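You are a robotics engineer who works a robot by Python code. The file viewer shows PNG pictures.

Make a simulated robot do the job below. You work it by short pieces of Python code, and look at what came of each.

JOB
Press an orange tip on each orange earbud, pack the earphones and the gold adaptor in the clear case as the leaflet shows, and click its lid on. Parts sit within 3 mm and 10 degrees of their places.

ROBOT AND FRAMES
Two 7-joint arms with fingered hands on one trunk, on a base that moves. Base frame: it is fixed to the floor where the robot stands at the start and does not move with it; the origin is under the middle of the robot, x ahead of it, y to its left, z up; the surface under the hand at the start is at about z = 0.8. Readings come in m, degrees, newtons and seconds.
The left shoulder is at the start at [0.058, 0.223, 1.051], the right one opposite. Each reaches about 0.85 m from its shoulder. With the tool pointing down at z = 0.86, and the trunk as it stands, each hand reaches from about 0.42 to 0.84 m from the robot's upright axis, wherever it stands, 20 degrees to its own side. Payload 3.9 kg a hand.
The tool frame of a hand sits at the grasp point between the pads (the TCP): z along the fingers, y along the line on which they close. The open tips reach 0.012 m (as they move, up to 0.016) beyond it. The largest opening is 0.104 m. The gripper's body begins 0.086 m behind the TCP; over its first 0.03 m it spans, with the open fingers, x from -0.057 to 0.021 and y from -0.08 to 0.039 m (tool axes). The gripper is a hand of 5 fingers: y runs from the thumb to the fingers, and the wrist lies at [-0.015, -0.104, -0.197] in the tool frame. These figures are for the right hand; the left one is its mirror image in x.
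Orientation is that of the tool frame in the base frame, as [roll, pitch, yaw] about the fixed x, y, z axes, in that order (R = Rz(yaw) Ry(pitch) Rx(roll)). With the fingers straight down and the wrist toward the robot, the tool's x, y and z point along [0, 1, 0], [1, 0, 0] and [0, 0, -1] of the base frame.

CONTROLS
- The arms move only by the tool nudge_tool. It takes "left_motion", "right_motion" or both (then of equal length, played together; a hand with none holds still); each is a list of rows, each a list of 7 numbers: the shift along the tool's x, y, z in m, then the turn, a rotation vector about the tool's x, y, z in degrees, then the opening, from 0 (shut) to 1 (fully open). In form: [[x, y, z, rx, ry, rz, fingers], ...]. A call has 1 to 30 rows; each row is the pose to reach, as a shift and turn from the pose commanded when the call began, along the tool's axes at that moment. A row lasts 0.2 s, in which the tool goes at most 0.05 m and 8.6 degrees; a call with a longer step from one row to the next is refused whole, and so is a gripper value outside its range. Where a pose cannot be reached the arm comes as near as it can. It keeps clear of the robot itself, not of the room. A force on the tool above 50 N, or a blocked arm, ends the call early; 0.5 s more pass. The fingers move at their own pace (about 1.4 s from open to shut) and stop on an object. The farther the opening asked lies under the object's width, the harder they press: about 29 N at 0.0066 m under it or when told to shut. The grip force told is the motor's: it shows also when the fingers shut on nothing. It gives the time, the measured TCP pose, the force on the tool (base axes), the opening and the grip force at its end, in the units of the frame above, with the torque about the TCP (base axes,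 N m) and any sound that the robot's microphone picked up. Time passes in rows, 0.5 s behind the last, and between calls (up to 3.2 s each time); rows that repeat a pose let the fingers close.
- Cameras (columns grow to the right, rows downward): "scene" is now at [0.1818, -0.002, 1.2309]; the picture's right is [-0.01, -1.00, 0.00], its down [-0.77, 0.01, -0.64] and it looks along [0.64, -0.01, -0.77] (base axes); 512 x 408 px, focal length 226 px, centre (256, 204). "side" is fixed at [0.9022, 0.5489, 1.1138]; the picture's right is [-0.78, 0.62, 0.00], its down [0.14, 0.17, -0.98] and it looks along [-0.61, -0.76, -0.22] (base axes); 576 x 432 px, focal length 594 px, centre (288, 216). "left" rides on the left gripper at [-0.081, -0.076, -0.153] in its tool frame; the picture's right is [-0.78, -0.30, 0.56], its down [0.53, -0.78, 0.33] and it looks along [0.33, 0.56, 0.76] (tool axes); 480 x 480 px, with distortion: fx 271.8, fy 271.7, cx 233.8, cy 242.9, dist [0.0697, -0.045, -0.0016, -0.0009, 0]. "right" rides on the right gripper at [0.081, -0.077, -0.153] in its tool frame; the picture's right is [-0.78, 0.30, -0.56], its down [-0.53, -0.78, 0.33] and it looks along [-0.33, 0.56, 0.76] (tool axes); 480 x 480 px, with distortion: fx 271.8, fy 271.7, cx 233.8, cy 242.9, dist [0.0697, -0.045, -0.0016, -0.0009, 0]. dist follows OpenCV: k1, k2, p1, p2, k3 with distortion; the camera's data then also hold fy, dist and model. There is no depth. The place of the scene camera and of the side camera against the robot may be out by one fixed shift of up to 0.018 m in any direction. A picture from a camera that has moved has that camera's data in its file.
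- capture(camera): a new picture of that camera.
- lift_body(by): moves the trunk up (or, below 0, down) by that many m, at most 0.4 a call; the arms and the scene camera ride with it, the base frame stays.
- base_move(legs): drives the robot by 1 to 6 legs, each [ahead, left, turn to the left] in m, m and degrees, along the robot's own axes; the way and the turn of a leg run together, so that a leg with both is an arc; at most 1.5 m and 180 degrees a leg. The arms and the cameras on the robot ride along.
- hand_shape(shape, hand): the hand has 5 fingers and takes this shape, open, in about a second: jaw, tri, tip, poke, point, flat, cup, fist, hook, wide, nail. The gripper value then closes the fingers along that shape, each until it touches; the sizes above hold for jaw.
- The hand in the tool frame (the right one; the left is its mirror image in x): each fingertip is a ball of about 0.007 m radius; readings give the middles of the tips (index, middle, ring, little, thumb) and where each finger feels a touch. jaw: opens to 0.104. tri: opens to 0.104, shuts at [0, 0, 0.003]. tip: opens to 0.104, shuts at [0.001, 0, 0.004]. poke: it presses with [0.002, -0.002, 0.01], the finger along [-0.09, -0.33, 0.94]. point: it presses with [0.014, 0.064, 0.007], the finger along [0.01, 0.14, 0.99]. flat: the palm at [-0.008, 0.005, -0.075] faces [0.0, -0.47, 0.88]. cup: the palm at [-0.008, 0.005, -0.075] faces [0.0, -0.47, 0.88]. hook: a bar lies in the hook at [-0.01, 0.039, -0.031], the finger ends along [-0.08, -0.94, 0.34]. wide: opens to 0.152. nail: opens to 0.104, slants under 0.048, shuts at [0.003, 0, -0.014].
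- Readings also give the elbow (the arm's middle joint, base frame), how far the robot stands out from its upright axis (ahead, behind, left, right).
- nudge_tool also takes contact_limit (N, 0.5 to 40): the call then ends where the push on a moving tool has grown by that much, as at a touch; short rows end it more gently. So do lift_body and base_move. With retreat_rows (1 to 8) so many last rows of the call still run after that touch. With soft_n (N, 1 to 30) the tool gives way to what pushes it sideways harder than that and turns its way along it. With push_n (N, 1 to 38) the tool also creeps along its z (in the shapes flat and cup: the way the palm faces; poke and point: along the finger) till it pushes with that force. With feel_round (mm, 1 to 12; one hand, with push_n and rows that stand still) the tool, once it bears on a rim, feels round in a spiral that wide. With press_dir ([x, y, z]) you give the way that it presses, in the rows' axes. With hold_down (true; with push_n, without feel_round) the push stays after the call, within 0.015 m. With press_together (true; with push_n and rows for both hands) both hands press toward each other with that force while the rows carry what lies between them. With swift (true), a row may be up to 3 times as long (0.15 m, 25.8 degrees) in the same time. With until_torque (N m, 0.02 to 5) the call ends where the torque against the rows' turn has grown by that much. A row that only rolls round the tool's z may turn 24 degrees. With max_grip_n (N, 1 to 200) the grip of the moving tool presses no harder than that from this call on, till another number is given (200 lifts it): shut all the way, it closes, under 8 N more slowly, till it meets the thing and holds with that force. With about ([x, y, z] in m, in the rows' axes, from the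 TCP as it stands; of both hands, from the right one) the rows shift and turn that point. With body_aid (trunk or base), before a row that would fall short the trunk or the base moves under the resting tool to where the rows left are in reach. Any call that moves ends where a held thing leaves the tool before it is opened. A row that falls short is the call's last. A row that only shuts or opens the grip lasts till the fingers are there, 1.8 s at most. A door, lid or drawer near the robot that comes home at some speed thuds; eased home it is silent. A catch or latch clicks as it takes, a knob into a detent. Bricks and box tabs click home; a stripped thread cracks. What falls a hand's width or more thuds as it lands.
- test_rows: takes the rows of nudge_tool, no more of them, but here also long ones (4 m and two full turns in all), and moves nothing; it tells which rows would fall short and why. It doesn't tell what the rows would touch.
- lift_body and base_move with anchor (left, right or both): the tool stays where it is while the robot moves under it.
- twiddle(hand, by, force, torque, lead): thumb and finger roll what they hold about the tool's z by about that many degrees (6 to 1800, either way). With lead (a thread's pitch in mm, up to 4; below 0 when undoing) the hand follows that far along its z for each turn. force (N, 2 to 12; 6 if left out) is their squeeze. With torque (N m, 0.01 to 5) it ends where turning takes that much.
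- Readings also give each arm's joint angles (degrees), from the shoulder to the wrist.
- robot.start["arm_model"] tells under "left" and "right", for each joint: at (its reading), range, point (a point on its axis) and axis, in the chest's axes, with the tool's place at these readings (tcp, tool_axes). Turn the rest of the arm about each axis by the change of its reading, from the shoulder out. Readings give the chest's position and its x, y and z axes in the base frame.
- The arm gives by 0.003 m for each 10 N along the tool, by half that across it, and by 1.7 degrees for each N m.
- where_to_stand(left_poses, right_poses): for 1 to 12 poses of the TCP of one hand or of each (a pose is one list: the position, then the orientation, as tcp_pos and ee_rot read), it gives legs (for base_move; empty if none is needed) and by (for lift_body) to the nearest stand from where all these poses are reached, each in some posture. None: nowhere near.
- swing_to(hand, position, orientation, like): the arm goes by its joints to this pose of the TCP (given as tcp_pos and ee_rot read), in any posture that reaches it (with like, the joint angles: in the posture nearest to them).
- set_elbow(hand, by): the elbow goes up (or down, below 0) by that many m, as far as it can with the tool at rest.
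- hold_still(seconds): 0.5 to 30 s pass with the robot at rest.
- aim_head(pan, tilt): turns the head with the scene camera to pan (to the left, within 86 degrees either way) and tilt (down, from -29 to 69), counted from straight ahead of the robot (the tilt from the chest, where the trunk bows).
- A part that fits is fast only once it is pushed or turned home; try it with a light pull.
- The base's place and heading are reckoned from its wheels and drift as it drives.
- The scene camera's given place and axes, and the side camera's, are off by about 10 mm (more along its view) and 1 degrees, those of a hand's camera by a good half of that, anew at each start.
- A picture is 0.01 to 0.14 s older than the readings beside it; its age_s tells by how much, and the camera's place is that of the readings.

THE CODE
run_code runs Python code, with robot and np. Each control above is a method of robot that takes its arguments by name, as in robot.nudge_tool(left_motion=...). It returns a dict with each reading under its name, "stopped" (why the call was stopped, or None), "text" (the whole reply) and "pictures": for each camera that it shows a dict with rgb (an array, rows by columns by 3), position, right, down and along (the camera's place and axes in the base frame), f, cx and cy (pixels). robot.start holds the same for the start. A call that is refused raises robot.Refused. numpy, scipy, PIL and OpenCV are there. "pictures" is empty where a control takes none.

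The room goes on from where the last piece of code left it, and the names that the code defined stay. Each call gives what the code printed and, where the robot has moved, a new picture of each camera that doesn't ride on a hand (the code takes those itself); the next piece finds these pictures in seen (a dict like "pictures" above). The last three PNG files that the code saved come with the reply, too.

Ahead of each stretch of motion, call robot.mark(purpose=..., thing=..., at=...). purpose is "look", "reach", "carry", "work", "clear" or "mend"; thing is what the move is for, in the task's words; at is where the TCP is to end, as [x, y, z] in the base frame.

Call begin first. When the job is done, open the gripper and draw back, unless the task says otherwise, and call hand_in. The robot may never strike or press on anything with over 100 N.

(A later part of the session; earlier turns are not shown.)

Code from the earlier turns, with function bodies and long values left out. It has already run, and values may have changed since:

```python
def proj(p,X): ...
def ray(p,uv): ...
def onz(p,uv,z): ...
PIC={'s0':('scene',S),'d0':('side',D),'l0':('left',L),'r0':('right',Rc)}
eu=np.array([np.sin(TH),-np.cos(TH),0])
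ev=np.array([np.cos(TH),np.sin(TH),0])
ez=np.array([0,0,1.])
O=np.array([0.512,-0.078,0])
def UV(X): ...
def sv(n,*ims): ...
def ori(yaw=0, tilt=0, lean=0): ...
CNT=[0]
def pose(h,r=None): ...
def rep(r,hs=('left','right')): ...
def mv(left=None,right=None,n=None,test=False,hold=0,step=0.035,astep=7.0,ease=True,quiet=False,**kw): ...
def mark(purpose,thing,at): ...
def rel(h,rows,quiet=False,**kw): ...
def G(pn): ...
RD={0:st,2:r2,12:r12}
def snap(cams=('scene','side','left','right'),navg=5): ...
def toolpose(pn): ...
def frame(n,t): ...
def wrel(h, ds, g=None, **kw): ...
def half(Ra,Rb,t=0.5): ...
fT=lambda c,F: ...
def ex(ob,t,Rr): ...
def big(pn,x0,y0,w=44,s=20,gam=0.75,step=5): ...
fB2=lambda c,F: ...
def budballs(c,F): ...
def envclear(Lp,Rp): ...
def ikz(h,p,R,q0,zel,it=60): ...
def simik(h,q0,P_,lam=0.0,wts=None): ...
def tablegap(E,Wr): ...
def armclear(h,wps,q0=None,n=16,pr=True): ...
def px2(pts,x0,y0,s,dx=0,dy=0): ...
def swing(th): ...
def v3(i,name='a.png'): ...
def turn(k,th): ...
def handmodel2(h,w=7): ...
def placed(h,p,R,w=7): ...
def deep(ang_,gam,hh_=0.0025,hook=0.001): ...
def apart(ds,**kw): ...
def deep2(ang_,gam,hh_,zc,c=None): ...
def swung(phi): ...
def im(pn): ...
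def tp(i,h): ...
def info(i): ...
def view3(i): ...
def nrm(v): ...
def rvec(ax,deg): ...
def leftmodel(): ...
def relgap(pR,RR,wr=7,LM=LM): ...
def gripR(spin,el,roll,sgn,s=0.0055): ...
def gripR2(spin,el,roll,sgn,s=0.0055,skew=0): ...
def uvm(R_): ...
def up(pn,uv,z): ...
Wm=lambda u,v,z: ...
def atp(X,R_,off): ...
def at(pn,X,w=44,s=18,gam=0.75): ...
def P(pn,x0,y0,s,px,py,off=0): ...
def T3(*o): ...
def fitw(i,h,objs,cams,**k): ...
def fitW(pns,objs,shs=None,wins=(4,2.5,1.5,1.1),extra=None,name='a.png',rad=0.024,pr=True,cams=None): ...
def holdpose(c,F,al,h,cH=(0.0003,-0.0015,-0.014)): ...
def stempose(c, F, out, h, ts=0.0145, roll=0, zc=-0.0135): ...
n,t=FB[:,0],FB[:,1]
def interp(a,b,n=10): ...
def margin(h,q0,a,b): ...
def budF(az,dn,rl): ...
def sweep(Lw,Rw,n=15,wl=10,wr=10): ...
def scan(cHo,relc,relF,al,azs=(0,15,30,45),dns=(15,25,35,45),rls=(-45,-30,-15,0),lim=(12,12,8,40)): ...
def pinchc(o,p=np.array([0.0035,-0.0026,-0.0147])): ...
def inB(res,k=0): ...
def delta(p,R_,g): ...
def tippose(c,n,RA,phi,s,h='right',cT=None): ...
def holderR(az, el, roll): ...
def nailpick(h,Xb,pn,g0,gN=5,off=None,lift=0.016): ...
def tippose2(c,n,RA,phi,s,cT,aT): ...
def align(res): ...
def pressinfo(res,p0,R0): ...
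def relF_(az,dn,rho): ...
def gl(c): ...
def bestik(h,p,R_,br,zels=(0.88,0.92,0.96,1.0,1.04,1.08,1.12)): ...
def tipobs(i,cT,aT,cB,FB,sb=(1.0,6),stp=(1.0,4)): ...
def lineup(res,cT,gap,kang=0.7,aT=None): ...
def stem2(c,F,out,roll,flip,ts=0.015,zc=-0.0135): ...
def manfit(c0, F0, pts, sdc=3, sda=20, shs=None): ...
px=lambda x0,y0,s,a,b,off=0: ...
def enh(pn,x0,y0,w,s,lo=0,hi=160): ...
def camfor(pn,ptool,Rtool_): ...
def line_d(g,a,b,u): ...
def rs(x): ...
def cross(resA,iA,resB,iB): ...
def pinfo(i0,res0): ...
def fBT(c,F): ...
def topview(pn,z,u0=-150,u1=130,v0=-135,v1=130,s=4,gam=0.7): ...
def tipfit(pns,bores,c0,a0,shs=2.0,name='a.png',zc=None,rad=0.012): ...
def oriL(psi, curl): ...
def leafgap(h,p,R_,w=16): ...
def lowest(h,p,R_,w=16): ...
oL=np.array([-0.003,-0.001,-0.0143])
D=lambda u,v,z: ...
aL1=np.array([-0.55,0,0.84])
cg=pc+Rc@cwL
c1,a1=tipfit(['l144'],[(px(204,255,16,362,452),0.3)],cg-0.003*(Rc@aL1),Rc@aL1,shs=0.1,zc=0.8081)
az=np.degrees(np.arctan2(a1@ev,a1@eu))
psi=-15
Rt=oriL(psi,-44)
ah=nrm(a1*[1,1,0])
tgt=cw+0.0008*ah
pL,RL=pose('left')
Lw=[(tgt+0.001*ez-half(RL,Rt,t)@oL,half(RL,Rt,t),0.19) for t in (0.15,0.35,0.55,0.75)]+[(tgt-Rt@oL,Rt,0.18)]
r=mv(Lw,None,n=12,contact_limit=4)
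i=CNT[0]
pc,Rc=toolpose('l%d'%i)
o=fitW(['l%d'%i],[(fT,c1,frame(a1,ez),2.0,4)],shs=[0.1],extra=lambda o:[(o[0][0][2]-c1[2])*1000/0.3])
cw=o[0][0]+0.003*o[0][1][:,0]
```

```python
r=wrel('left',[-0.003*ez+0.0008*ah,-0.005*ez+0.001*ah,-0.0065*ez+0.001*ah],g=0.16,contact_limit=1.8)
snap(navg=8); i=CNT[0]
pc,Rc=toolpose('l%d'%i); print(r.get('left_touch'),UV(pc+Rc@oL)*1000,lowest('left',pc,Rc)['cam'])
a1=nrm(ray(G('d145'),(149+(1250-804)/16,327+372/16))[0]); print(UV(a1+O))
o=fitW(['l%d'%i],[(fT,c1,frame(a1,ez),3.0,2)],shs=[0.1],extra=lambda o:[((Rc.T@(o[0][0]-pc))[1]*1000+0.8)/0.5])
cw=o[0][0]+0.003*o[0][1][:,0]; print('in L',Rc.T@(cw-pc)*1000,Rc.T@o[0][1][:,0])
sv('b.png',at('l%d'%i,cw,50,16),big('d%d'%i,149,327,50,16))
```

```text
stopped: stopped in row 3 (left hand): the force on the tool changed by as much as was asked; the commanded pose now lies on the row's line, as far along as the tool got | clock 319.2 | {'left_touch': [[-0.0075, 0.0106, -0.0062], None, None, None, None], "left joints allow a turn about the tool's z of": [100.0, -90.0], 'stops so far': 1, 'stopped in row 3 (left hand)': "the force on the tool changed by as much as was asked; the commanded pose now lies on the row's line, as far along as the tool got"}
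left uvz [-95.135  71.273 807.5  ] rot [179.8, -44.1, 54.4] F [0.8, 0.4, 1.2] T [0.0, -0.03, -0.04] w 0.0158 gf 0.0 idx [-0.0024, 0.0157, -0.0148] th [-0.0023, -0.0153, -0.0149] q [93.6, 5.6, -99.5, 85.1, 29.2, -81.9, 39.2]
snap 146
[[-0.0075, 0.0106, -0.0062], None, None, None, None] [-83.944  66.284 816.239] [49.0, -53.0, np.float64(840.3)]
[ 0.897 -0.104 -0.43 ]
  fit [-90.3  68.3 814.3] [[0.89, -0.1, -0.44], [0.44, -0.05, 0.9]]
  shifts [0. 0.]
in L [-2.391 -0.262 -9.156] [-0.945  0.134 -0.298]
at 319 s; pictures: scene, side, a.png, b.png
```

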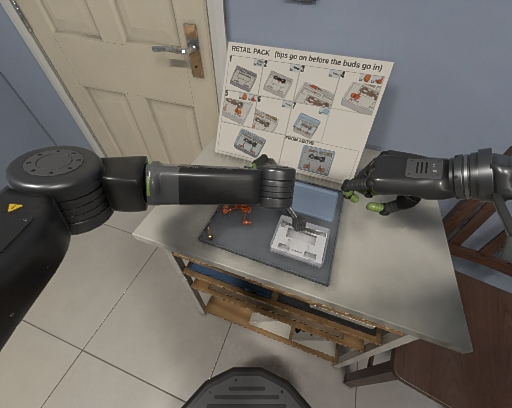

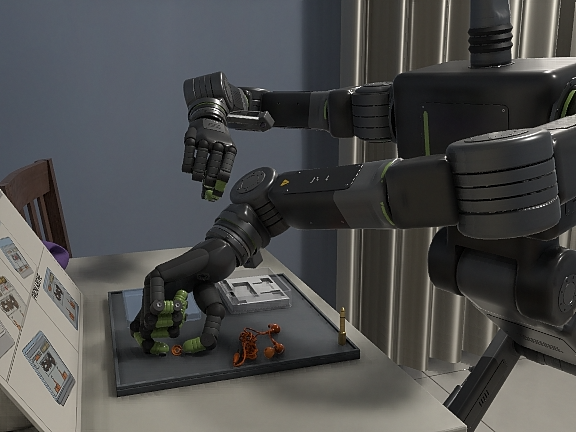

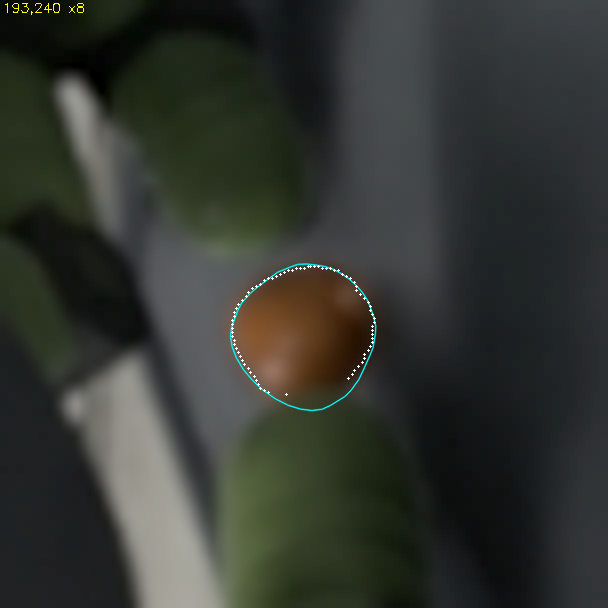

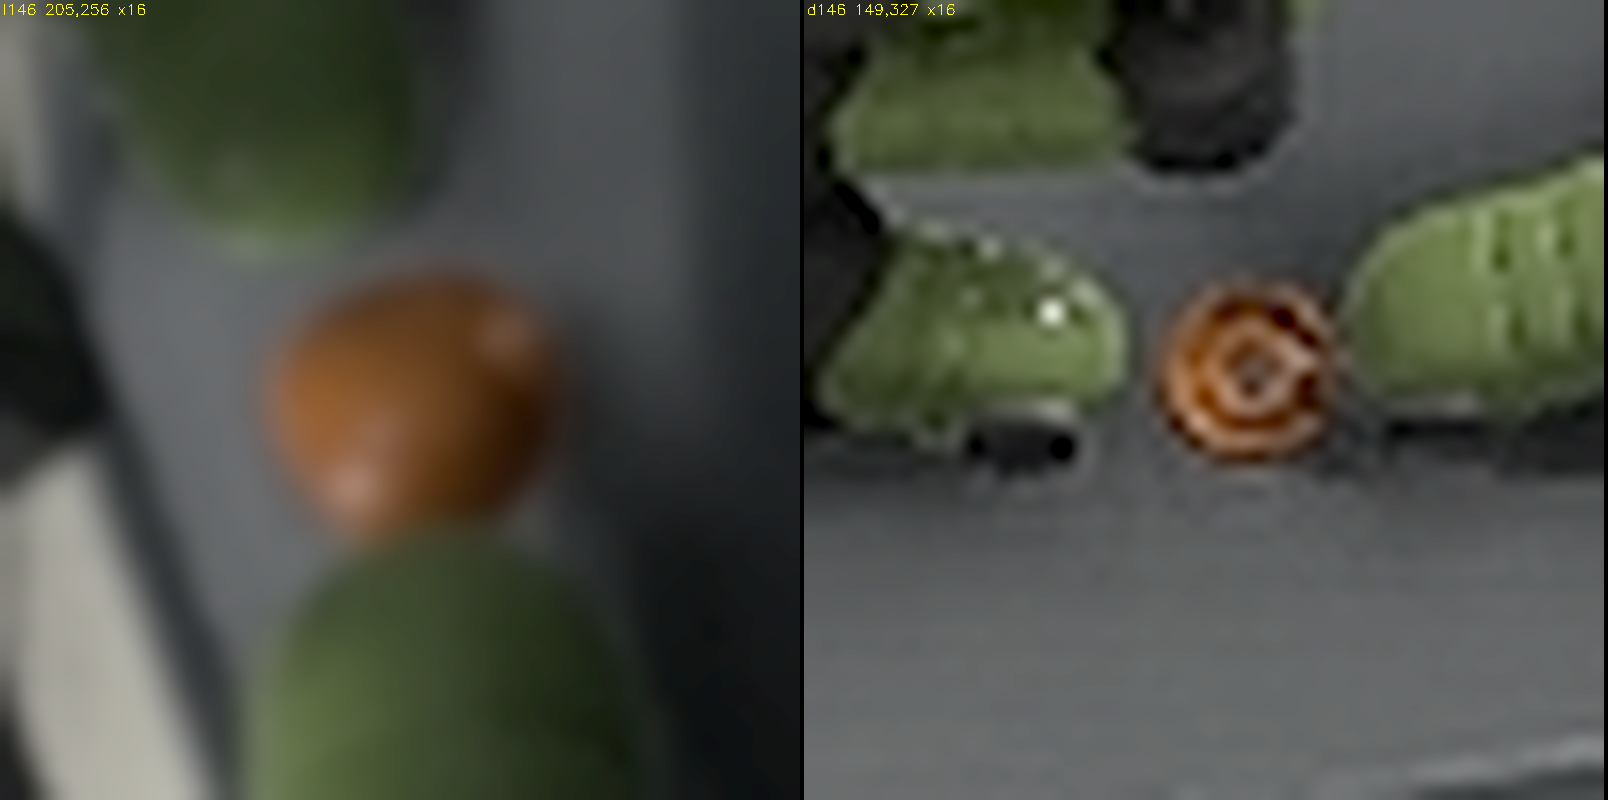

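```python
import inspect
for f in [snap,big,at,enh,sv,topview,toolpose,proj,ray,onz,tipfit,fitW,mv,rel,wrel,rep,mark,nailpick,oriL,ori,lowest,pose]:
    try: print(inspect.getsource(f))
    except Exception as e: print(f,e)
```

```text
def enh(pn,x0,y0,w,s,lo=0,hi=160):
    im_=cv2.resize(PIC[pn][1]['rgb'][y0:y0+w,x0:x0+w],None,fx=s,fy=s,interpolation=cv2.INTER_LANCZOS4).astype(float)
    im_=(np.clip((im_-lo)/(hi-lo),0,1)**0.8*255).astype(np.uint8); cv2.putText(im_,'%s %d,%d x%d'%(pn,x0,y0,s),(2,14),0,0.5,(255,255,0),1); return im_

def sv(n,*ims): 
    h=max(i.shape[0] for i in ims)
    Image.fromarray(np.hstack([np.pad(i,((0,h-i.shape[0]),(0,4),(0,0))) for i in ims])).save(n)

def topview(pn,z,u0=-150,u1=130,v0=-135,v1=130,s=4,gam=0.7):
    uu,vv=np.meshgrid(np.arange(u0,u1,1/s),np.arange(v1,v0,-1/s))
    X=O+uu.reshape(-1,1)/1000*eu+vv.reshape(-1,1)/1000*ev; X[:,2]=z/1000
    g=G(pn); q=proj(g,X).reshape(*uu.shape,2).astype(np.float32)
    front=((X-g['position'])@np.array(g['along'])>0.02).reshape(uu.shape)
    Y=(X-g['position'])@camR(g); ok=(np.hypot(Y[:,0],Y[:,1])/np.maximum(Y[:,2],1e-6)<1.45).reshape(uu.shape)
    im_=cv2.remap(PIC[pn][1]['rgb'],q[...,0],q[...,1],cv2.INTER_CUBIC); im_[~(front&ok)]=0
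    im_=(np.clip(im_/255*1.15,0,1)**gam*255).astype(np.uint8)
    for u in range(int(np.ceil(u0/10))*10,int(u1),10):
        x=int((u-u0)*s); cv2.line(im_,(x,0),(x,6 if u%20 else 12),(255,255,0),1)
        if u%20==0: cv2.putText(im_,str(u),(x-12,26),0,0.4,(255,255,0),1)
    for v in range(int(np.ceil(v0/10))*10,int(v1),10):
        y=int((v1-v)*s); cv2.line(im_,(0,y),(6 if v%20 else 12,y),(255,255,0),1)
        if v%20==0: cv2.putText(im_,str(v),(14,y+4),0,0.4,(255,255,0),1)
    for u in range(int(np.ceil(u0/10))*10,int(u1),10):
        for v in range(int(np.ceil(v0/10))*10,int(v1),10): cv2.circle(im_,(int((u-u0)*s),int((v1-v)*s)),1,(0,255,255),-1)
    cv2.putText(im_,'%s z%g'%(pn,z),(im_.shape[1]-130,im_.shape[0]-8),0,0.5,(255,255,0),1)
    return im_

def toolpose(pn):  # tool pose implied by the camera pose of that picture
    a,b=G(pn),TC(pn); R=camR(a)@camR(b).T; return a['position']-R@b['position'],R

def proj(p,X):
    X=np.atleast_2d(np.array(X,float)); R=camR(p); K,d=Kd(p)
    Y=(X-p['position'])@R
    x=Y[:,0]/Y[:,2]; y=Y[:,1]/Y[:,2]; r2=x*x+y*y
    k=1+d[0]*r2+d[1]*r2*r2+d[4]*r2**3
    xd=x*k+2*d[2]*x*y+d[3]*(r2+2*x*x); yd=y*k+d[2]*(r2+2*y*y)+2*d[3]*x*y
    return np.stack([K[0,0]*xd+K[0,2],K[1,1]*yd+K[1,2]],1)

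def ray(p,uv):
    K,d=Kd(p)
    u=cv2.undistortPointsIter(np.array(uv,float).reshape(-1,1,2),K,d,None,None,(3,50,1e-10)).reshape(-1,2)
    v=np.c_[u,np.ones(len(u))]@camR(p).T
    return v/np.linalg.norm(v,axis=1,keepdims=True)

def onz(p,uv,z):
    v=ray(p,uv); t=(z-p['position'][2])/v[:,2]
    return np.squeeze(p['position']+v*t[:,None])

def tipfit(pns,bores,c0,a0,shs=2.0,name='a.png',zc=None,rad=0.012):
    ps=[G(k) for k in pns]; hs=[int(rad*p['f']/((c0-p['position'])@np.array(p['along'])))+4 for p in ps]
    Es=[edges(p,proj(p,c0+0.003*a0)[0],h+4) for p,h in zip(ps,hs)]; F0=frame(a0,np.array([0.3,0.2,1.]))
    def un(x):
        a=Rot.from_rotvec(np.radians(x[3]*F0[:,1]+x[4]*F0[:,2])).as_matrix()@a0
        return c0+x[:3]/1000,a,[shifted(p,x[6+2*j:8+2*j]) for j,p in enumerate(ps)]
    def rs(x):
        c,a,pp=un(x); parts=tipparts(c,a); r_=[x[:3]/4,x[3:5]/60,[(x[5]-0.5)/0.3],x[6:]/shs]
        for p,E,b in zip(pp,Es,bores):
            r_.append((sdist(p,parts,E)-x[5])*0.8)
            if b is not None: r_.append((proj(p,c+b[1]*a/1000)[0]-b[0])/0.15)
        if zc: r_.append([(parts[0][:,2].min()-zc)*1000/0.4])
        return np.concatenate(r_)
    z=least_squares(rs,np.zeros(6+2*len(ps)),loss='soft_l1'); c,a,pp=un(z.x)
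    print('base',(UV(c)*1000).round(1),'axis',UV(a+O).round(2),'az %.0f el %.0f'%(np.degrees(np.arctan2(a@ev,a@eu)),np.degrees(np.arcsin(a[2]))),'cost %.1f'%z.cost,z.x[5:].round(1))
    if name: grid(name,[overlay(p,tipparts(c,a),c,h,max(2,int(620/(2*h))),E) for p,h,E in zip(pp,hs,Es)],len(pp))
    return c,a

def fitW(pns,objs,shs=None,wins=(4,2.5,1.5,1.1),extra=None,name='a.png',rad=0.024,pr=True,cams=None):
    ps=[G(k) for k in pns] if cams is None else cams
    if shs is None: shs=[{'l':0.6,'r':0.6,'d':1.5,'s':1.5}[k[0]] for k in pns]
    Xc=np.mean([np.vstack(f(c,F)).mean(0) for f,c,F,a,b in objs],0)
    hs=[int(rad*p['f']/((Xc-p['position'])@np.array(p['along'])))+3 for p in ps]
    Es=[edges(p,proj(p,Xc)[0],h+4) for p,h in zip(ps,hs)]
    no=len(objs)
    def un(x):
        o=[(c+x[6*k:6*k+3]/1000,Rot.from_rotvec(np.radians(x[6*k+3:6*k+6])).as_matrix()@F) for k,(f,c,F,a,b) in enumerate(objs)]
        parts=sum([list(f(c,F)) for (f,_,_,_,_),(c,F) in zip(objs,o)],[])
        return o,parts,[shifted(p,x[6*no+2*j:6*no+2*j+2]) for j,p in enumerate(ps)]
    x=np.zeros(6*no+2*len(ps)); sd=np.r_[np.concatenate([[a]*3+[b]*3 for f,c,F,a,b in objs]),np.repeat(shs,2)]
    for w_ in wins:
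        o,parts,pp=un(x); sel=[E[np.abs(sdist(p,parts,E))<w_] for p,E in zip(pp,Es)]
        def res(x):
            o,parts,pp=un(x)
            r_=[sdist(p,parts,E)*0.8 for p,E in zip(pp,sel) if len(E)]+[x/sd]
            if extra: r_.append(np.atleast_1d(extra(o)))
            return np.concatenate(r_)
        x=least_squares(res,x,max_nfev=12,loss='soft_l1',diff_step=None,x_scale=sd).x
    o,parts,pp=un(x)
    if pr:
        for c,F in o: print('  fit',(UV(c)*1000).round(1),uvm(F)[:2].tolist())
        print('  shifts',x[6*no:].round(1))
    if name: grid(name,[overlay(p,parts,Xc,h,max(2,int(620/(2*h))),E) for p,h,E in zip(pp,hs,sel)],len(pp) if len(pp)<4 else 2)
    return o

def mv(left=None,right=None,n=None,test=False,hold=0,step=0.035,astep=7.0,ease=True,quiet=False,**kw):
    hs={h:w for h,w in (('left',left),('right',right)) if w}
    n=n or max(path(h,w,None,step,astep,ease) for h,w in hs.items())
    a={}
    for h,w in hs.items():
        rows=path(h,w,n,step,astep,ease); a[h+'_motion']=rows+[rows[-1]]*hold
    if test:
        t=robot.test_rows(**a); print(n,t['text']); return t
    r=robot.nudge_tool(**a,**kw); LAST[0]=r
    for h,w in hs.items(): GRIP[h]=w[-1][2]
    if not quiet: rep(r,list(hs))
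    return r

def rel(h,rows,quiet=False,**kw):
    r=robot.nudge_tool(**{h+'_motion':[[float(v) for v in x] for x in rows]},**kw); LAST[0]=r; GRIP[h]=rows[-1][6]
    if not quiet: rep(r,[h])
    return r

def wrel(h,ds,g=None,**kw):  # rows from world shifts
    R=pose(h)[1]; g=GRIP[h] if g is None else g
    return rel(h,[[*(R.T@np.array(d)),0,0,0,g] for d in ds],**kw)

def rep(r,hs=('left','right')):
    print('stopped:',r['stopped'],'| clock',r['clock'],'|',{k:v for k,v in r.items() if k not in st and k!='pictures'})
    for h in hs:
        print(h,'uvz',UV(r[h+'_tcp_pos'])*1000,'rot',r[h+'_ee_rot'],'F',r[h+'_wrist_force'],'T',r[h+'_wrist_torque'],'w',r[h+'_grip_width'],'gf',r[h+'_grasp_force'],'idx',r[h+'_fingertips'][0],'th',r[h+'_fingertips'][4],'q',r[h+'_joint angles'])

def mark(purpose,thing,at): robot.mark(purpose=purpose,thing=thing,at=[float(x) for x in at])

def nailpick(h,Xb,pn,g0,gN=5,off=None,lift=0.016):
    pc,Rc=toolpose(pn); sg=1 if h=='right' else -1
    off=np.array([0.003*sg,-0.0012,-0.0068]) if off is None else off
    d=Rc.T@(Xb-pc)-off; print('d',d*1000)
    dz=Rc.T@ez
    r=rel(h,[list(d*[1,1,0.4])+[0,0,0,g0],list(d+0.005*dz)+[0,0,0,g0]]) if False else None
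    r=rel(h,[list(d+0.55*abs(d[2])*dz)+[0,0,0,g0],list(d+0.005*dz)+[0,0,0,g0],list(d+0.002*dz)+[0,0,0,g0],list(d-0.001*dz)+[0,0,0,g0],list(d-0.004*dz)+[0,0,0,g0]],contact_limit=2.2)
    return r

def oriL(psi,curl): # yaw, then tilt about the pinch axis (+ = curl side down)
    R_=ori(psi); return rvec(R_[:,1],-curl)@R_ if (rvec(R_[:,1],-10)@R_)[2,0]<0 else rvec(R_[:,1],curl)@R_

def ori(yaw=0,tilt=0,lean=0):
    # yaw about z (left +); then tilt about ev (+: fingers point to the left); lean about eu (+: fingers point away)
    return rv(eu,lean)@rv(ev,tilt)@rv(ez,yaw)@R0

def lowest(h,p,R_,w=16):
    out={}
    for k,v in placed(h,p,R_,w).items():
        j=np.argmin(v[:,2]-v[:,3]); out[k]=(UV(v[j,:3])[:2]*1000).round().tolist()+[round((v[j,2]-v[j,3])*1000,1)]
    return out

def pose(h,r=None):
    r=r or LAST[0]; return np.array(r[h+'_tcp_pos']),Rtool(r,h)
at 319 s; pictures: none, as the robot has not moved
```

```python
n=snap(4); print(n, CNT)
print([k for k in PIC if k.endswith(str(CNT[0]))])
import builtins
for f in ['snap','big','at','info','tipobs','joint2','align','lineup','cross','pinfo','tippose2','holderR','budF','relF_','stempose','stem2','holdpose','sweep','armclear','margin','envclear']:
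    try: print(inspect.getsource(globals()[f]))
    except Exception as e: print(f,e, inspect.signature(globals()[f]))
```

```text
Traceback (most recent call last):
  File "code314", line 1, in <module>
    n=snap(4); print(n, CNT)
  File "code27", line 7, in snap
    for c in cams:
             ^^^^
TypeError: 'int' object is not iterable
at 319 s; pictures: none, as the robot has not moved
```

```python
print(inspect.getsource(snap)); 
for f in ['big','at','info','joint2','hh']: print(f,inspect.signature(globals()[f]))
snap(navg=8); i=CNT[0]; print(i,[k for k in PIC if k[1:]==str(i)])
pL,RL=toolpose('l%d'%i); print(UV(pL)*1000,uvm(RL))
print('a1',UV(a1+O),'ah',UV(ah+O))
sv('a.png',PIC['l%d'%i][1]['rgb'],PIC['r%d'%i][1]['rgb'],PIC['s%d'%i][1]['rgb'])
sv('b.png',big('l%d'%i,190,230,100,9,gam=0.7))
rep(RD[i]) if False else print(RD[i]['text'])
```

```text
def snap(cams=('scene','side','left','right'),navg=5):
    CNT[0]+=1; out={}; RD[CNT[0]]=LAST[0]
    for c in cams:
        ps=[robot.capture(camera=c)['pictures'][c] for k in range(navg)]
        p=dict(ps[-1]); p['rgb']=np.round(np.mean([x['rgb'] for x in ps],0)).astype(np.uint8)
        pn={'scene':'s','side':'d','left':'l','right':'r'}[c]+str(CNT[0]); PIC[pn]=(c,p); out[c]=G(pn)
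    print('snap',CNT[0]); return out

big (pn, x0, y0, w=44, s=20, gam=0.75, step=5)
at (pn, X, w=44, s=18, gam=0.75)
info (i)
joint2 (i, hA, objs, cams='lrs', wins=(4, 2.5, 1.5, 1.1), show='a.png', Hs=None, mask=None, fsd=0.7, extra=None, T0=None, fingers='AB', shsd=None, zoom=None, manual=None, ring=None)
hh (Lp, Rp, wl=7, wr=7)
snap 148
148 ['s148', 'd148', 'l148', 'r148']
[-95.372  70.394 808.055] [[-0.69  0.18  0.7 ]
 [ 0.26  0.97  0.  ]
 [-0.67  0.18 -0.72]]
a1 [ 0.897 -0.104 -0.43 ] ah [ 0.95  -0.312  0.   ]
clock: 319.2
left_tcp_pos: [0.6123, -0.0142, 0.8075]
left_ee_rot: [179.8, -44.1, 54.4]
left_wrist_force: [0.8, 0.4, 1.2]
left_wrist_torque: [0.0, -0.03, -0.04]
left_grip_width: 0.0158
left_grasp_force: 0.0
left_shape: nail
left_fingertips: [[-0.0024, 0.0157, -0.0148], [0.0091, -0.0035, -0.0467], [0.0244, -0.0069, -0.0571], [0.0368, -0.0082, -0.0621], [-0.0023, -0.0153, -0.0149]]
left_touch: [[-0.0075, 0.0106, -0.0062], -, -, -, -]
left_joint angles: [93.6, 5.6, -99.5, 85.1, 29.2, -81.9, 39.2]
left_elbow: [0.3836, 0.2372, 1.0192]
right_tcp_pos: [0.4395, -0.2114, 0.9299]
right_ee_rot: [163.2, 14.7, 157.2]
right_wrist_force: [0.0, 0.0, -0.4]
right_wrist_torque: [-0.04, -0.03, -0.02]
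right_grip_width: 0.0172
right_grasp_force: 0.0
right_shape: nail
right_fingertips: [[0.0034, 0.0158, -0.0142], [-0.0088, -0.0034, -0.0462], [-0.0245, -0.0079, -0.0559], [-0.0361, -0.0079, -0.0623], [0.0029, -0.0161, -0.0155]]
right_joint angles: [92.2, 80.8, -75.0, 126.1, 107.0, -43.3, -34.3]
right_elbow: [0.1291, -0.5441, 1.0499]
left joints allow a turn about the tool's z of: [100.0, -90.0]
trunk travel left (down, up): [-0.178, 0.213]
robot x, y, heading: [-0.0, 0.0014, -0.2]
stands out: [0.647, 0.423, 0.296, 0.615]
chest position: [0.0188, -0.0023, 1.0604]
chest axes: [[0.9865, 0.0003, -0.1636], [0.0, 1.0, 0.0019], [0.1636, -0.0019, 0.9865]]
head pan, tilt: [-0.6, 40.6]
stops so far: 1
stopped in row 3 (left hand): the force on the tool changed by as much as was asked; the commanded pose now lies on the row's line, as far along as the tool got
at 319 s; pictures: a.png, b.png
```

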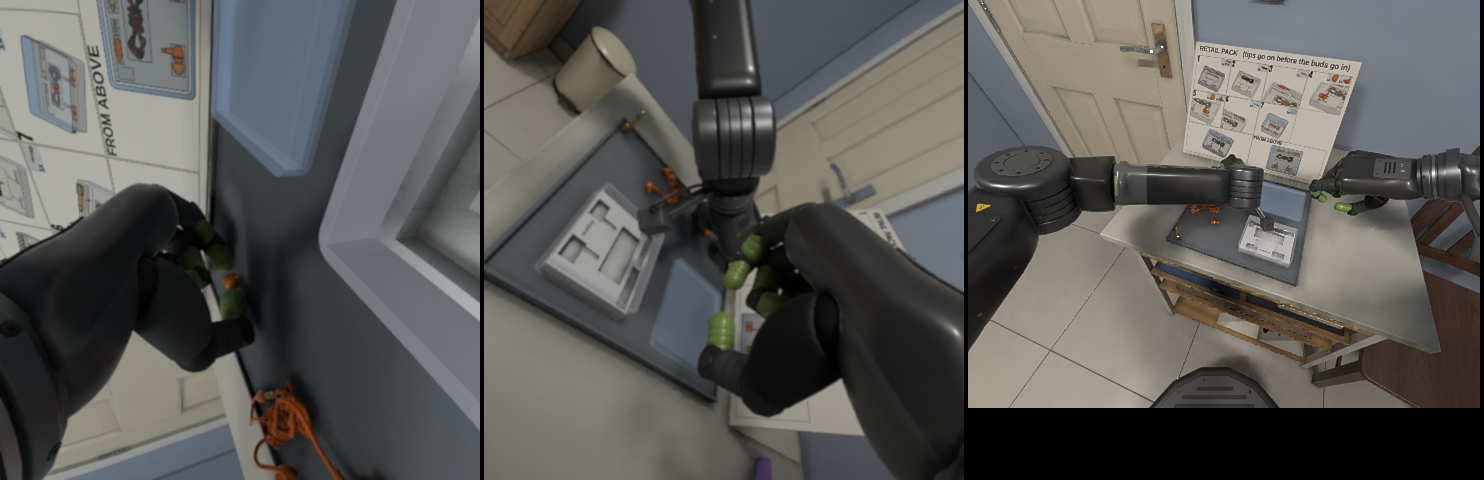

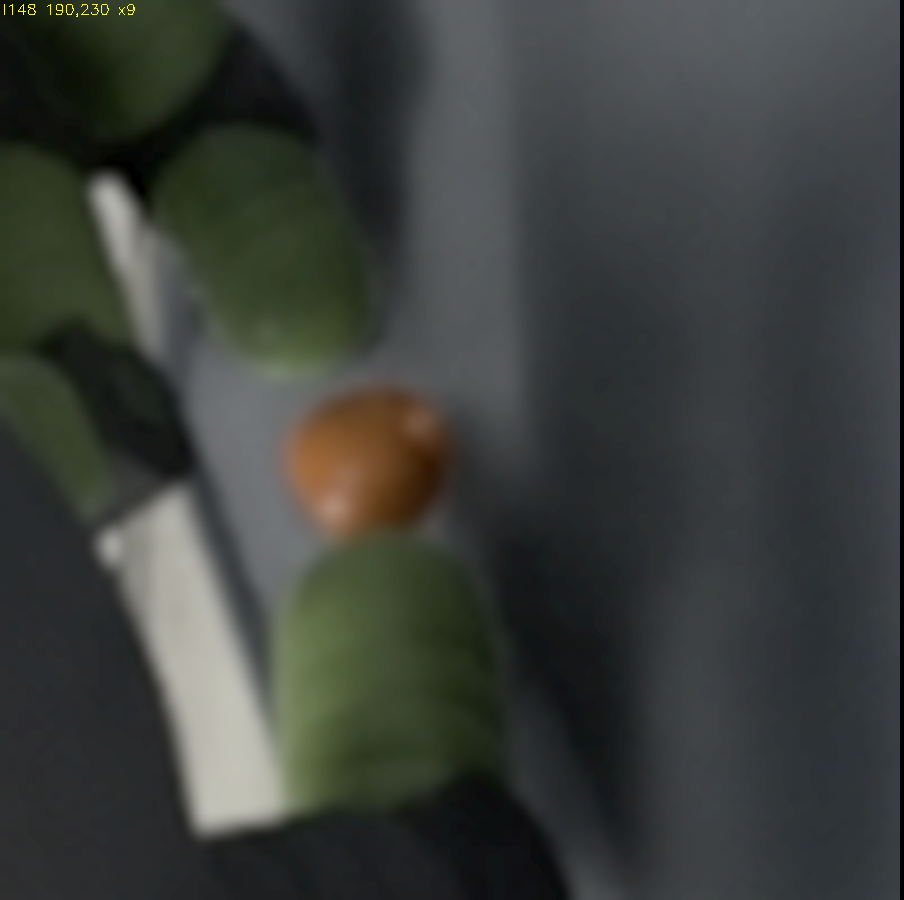

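```python
p0_,R0_=pose('left')
mark('mend','orange tip 1',p0_-0.0015*ah)
d=R0_.T@(-0.0015*ah); dn=R0_.T@(-ez)
r=rel('left',[[*d,0,0,0,0.16],[*d,0,0,0,0],[*d,0,0,0,0],[*d,0,0,0,0]],max_grip_n=5,push_n=2,press_dir=[float(x) for x in dn])
print(r['left_touch'],[l for l in r['text'].split('\n') if 'heard' in l])
snap(navg=8); i=CNT[0]
sv('b.png',big('l%d'%i,190,230,100,9,gam=0.7),at('d%d'%i,Wm(-86,67,815),60,14))
```

```text
stopped: None | clock 321.7 | {'left_mean force': [0.24, -0.65, 2.27], 'left_touch': [[-0.0057, 0.0053, -0.0111], None, None, None, [-0.0035, -0.0059, -0.0143]], 'right_mean force': [-0.12, -0.09, -0.15], "left joints allow a turn about the tool's z of": [100.0, -90.0], 'stops so far': 1}
left uvz [-95.097  70.325 809.   ] rot [180.0, -44.1, 54.4] F [0.9, -0.5, 0.7] T [-0.01, -0.01, 0.02] w 0.0075 gf 3.0 idx [-0.0023, 0.0097, -0.0133] th [-0.0023, -0.0131, -0.016] q [93.6, 5.8, -99.4, 85.2, 29.2, -81.8, 39.1]
[[-0.0057, 0.0053, -0.0111], None, None, None, [-0.0035, -0.0059, -0.0143]] []
snap 149
at 322 s; pictures: scene, side, b.png
```

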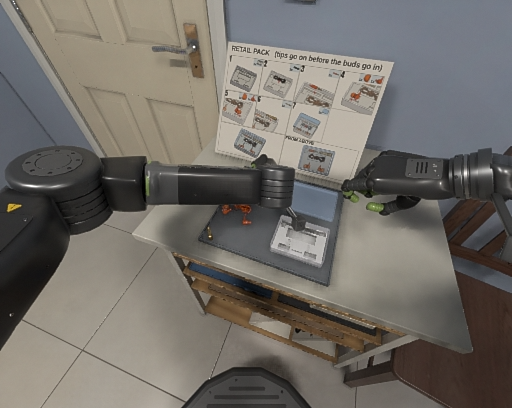

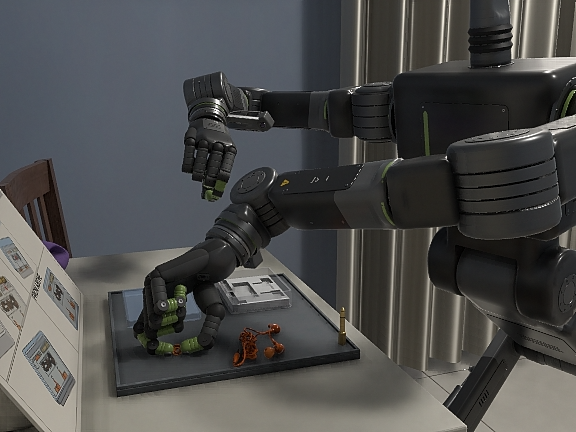

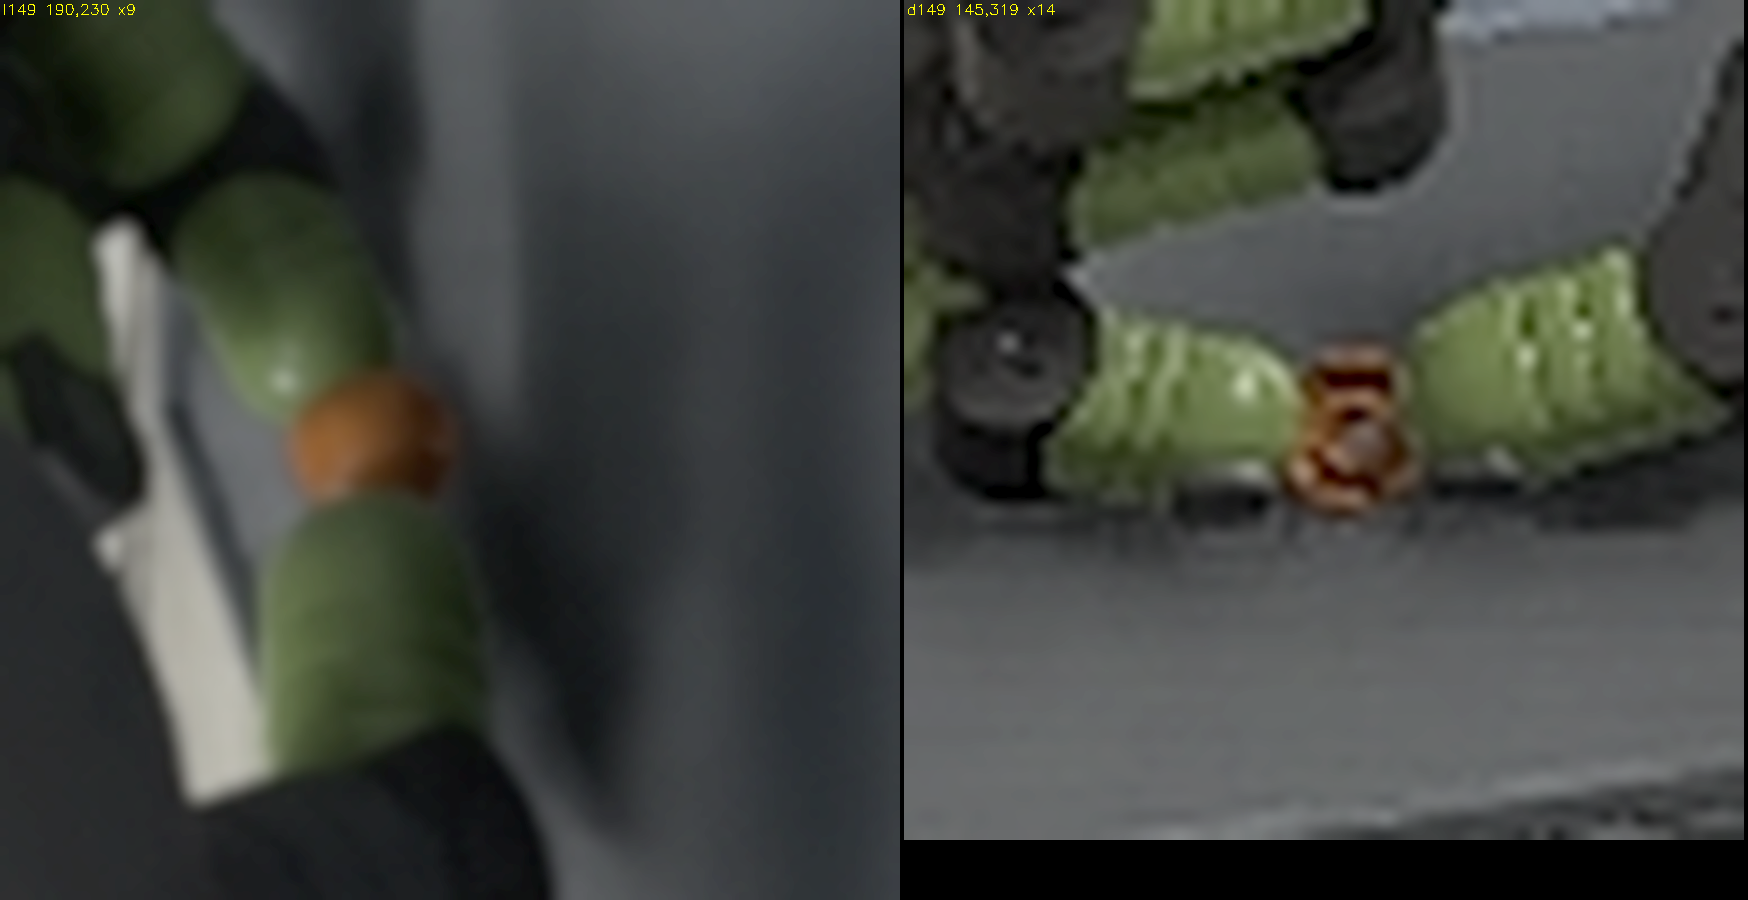

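```python
pL,RL=pose('left'); print(oL)
cpin=pL+RL@oL; print(UV(cpin)*1000)
def wpL(uvz,psi,curl,g=0):
    R_=oriL(psi,curl); return (Wm(*uvz)-R_@oL,R_,g)
for curl in (50,55,58):
  for z in (840,844,848):
    w=wpL((-84,66,z),-15,curl); lo=lowest('left',w[0],w[1],8)
    print(curl,z,{k:v for k,v in lo.items() if v[2]<822})
Lw=[(pL+[0,0,0.012],RL,0),wpL((-84,66,840),-15,-15),wpL((-84,66,848),-15,20),wpL((-84,66,848),-15,55)]
armclear('left',Lw); sweep(Lw,None); mv(Lw,test=True)
```

```text
[-0.003 -0.001 -0.014]
[-83.656  66.246 817.181]
50 840 {'curl': [-129.0, 112.0, np.float64(813.2)]}
50 844 {'curl': [-129.0, 112.0, np.float64(817.2)]}
50 848 {'curl': [-129.0, 112.0, np.float64(821.2)]}
55 840 {'curl': [-127.0, 112.0, np.float64(808.5)]}
55 844 {'curl': [-127.0, 112.0, np.float64(812.5)]}
55 848 {'curl': [-127.0, 112.0, np.float64(816.5)]}
58 840 {'curl': [-126.0, 111.0, np.float64(805.7)]}
58 844 {'curl': [-126.0, 111.0, np.float64(809.7)]}
58 848 {'curl': [-126.0, 111.0, np.float64(813.7)]}
left forearm-table min 66 (row 15) end 66 | margin min 28 end 40 | elbow z end 0.915 [ 72.  18. -55.  59. 108. -61.   3.]
hands [66, 68, 63, 65, 74, 90, 110, 133, 156, 178, 200, 219, 233, 233, 233] Lcam-Rindex
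env [14, 16, 18, 21, 23, 26, 28, 30, 31, 32, 32, 25, 19, 13, 8]
18 every row is in reach
left fingertips at the last pose, as now bent (base frame): [[0.613, -0.028, 0.846], [0.627, 0.013, 0.86], [0.634, 0.027, 0.851], [0.639, 0.036, 0.845], [0.596, -0.012, 0.846]]
at 322 s; pictures: scene, side
```

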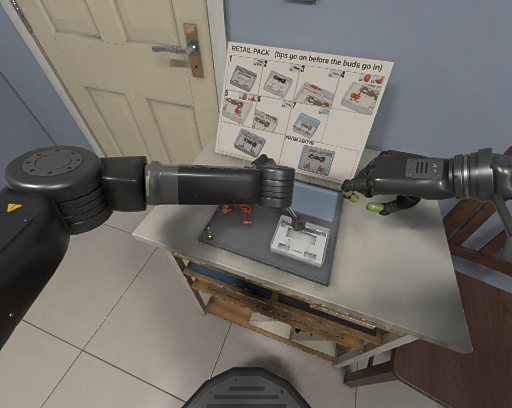

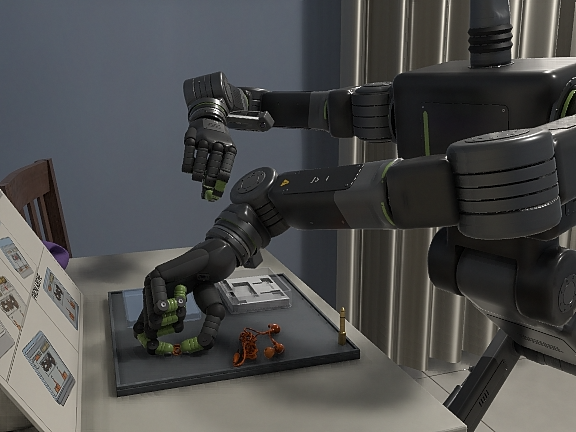

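```python
Lw=[(pL+[0,0,0.012],RL,0),wpL((-84,66,836),-15,-15),wpL((-84,66,843),-15,20),wpL((-84,66,846),-15,50)]
mark('mend','orange tip 1',Lw[-1][0])
r=mv(Lw); print(r['left_touch'],[l for l in r['text'].split('\n') if 'heard' in l])
snap(navg=8); i=CNT[0]
Xt=Wm(-84,66,846)
sv('b.png',big('l%d'%i,205,250,60,12,gam=0.7),at('r%d'%i,Xt,44,14),at('s%d'%i,Xt,30,18))
sv('a.png',PIC['r%d'%i][1]['rgb'],PIC['d%d'%i][1]['rgb'])
```

```text
stopped: None | clock 325.6 | {'left_touch': [[-0.0043, 0.0046, -0.0144], None, None, None, [-0.0044, -0.0072, -0.0135]], "left joints allow a turn about the tool's z of": [40.0, -100.0], 'stops so far': 1}
left uvz [-76.793  66.017 832.5  ] rot [179.9, 50.2, 53.9] F [0.3, -0.2, -0.4] T [-0.01, 0.01, 0.02] w 0.0059 gf 2.5 idx [-0.0042, 0.01, -0.0139] th [-0.003, -0.0131, -0.0151] q [72.9, 18.4, -56.4, 60.1, 104.8, -60.2, 3.0]
[[-0.0043, 0.0046, -0.0144], None, None, None, [-0.0044, -0.0072, -0.0135]] []
snap 150
at 326 s; pictures: scene, side, b.png, a.png
```

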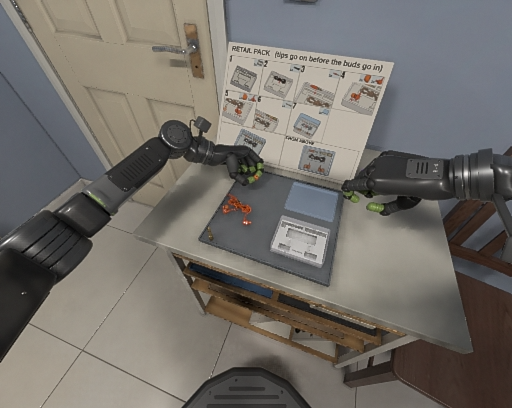

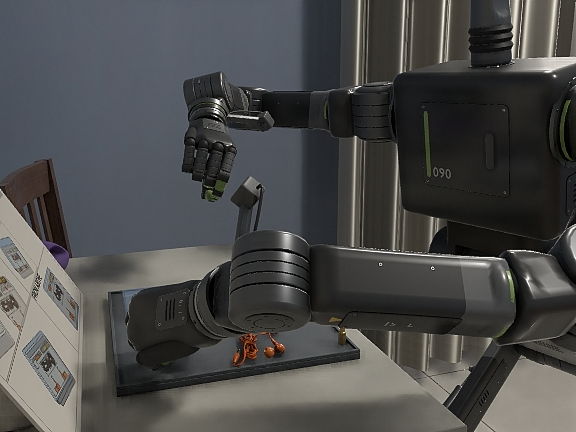

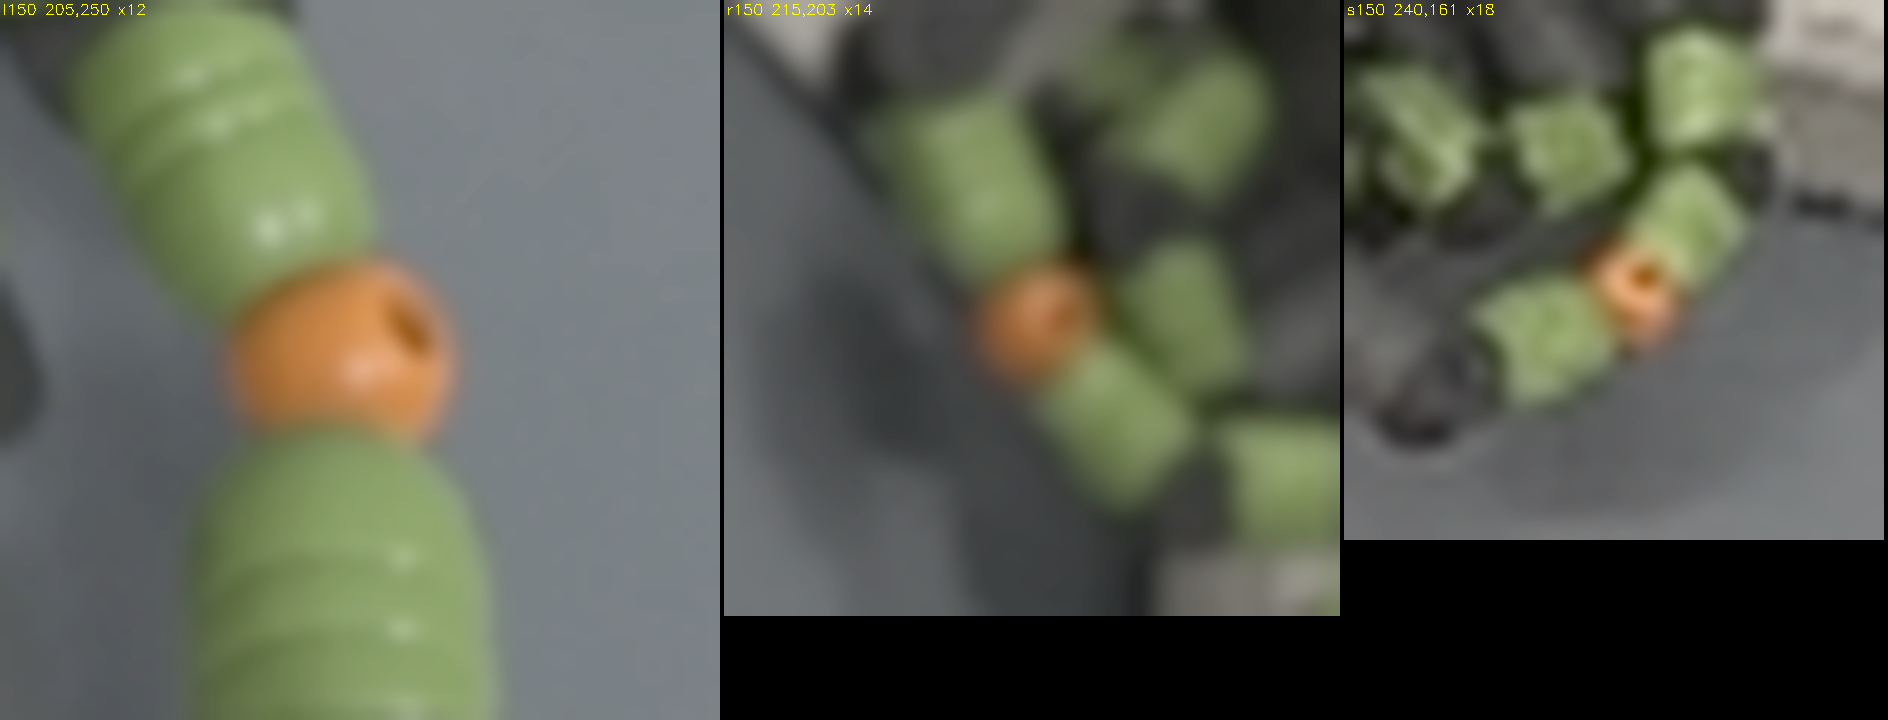

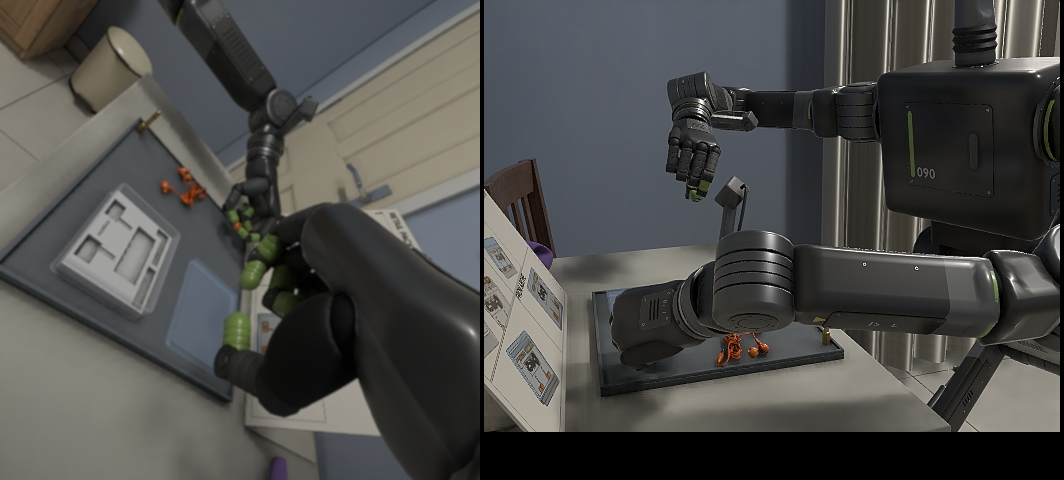

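```python
pL,RL=toolpose('l150')
b=[(px(205,250,12,405,325),8.4),(px(215,203,14,1062,315,724),8.4),(px(240,161,18,1642,272,1344),8.4)]
a0=nrm(0.45*eu+0.9*ez)
c0=pL+RL@np.array([-0.0045,-0.0012,-0.014])-0.003*a0
c,a=tipfit(['l150','r150','s150'],b,c0,a0,shs=1.5)
print(RL.T@(c-pL)*1000,RL.T@a)
print({k:v for k,v in lowest('left',pL,RL,6).items() if v[2]<835})
```

```text
base [-84.2  66.6 842.6] axis [ 0.51 -0.14  0.85] az -16 el 58 cost 6.4 [ 0.3 -0.2  0.1  0.1  1.1  0.6  0.1]
[ -2.289  -2.044 -11.345] [-0.991 -0.004 -0.132]
{'curl': [-130.0, 114.0, np.float64(818.0)]}
at 326 s; pictures: a.png
```

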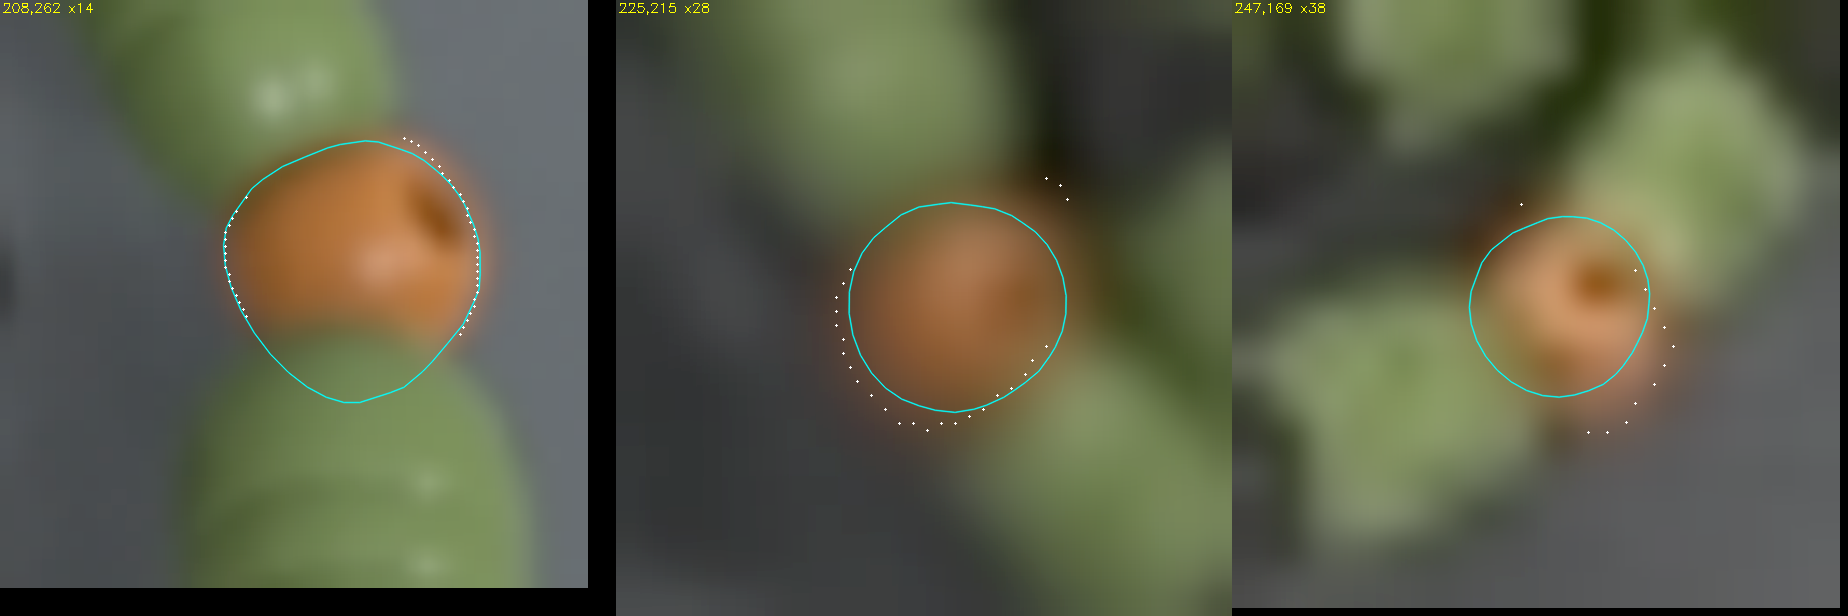

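```python
w=wpL((-84,66,844),-15,54)
print({k:v for k,v in lowest('left',w[0],w[1],6).items() if v[2]<835})
mark('mend','orange tip 1',w[0])
r=mv([w],n=2,contact_limit=3)
r=rel('left',[[0,0,0,0,0,0,0.22]]*2); print([l for l in r['text'].split('\n') if 'heard' in l])
snap(navg=8); i=CNT[0]
Xt=Wm(-84,66,812)
sv('b.png',at('l%d'%i,Xt,90,8),at('r%d'%i,Xt,60,10),at('s%d'%i,Xt,40,14))
```

```text
{'thumb': [-95.0, 38.0, np.float64(834.0)], 'curl': [-127.0, 112.0, np.float64(813.4)]}
stopped: None | clock 326.4 | {'left_touch': [[-0.0044, 0.0045, -0.0138], None, None, None, [-0.004, -0.0071, -0.014]], "left joints allow a turn about the tool's z of": [40.0, -100.0], 'stops so far': 1}
left uvz [-74.377  64.151 833.8  ] rot [-179.5, 54.0, 54.9] F [0.4, -0.1, -1.4] T [0.02, 0.0, -0.02] w 0.0059 gf 3.0 idx [-0.0042, 0.01, -0.0139] th [-0.003, -0.0131, -0.0151] q [71.6, 18.0, -54.9, 59.2, 107.0, -60.7, 2.8]
stopped: None | clock 328.1 | {'left_mean force': [-0.13, 0.02, -0.03], 'right_mean force': [0.02, 0.07, 0.12], "left joints allow a turn about the tool's z of": [40.0, -100.0], 'stops so far': 1}
left uvz [-74.354  64.373 834.   ] rot [-179.5, 54.1, 54.8] F [-0.4, 0.3, -0.4] T [0.02, -0.02, -0.02] w 0.0228 gf 0.0 idx [-0.0032, 0.0192, -0.0128] th [-0.0031, -0.0203, -0.0147] q [71.6, 18.0, -54.8, 59.1, 107.0, -60.7, 2.8]
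[]
snap 151
at 328 s; pictures: scene, side, b.png
```

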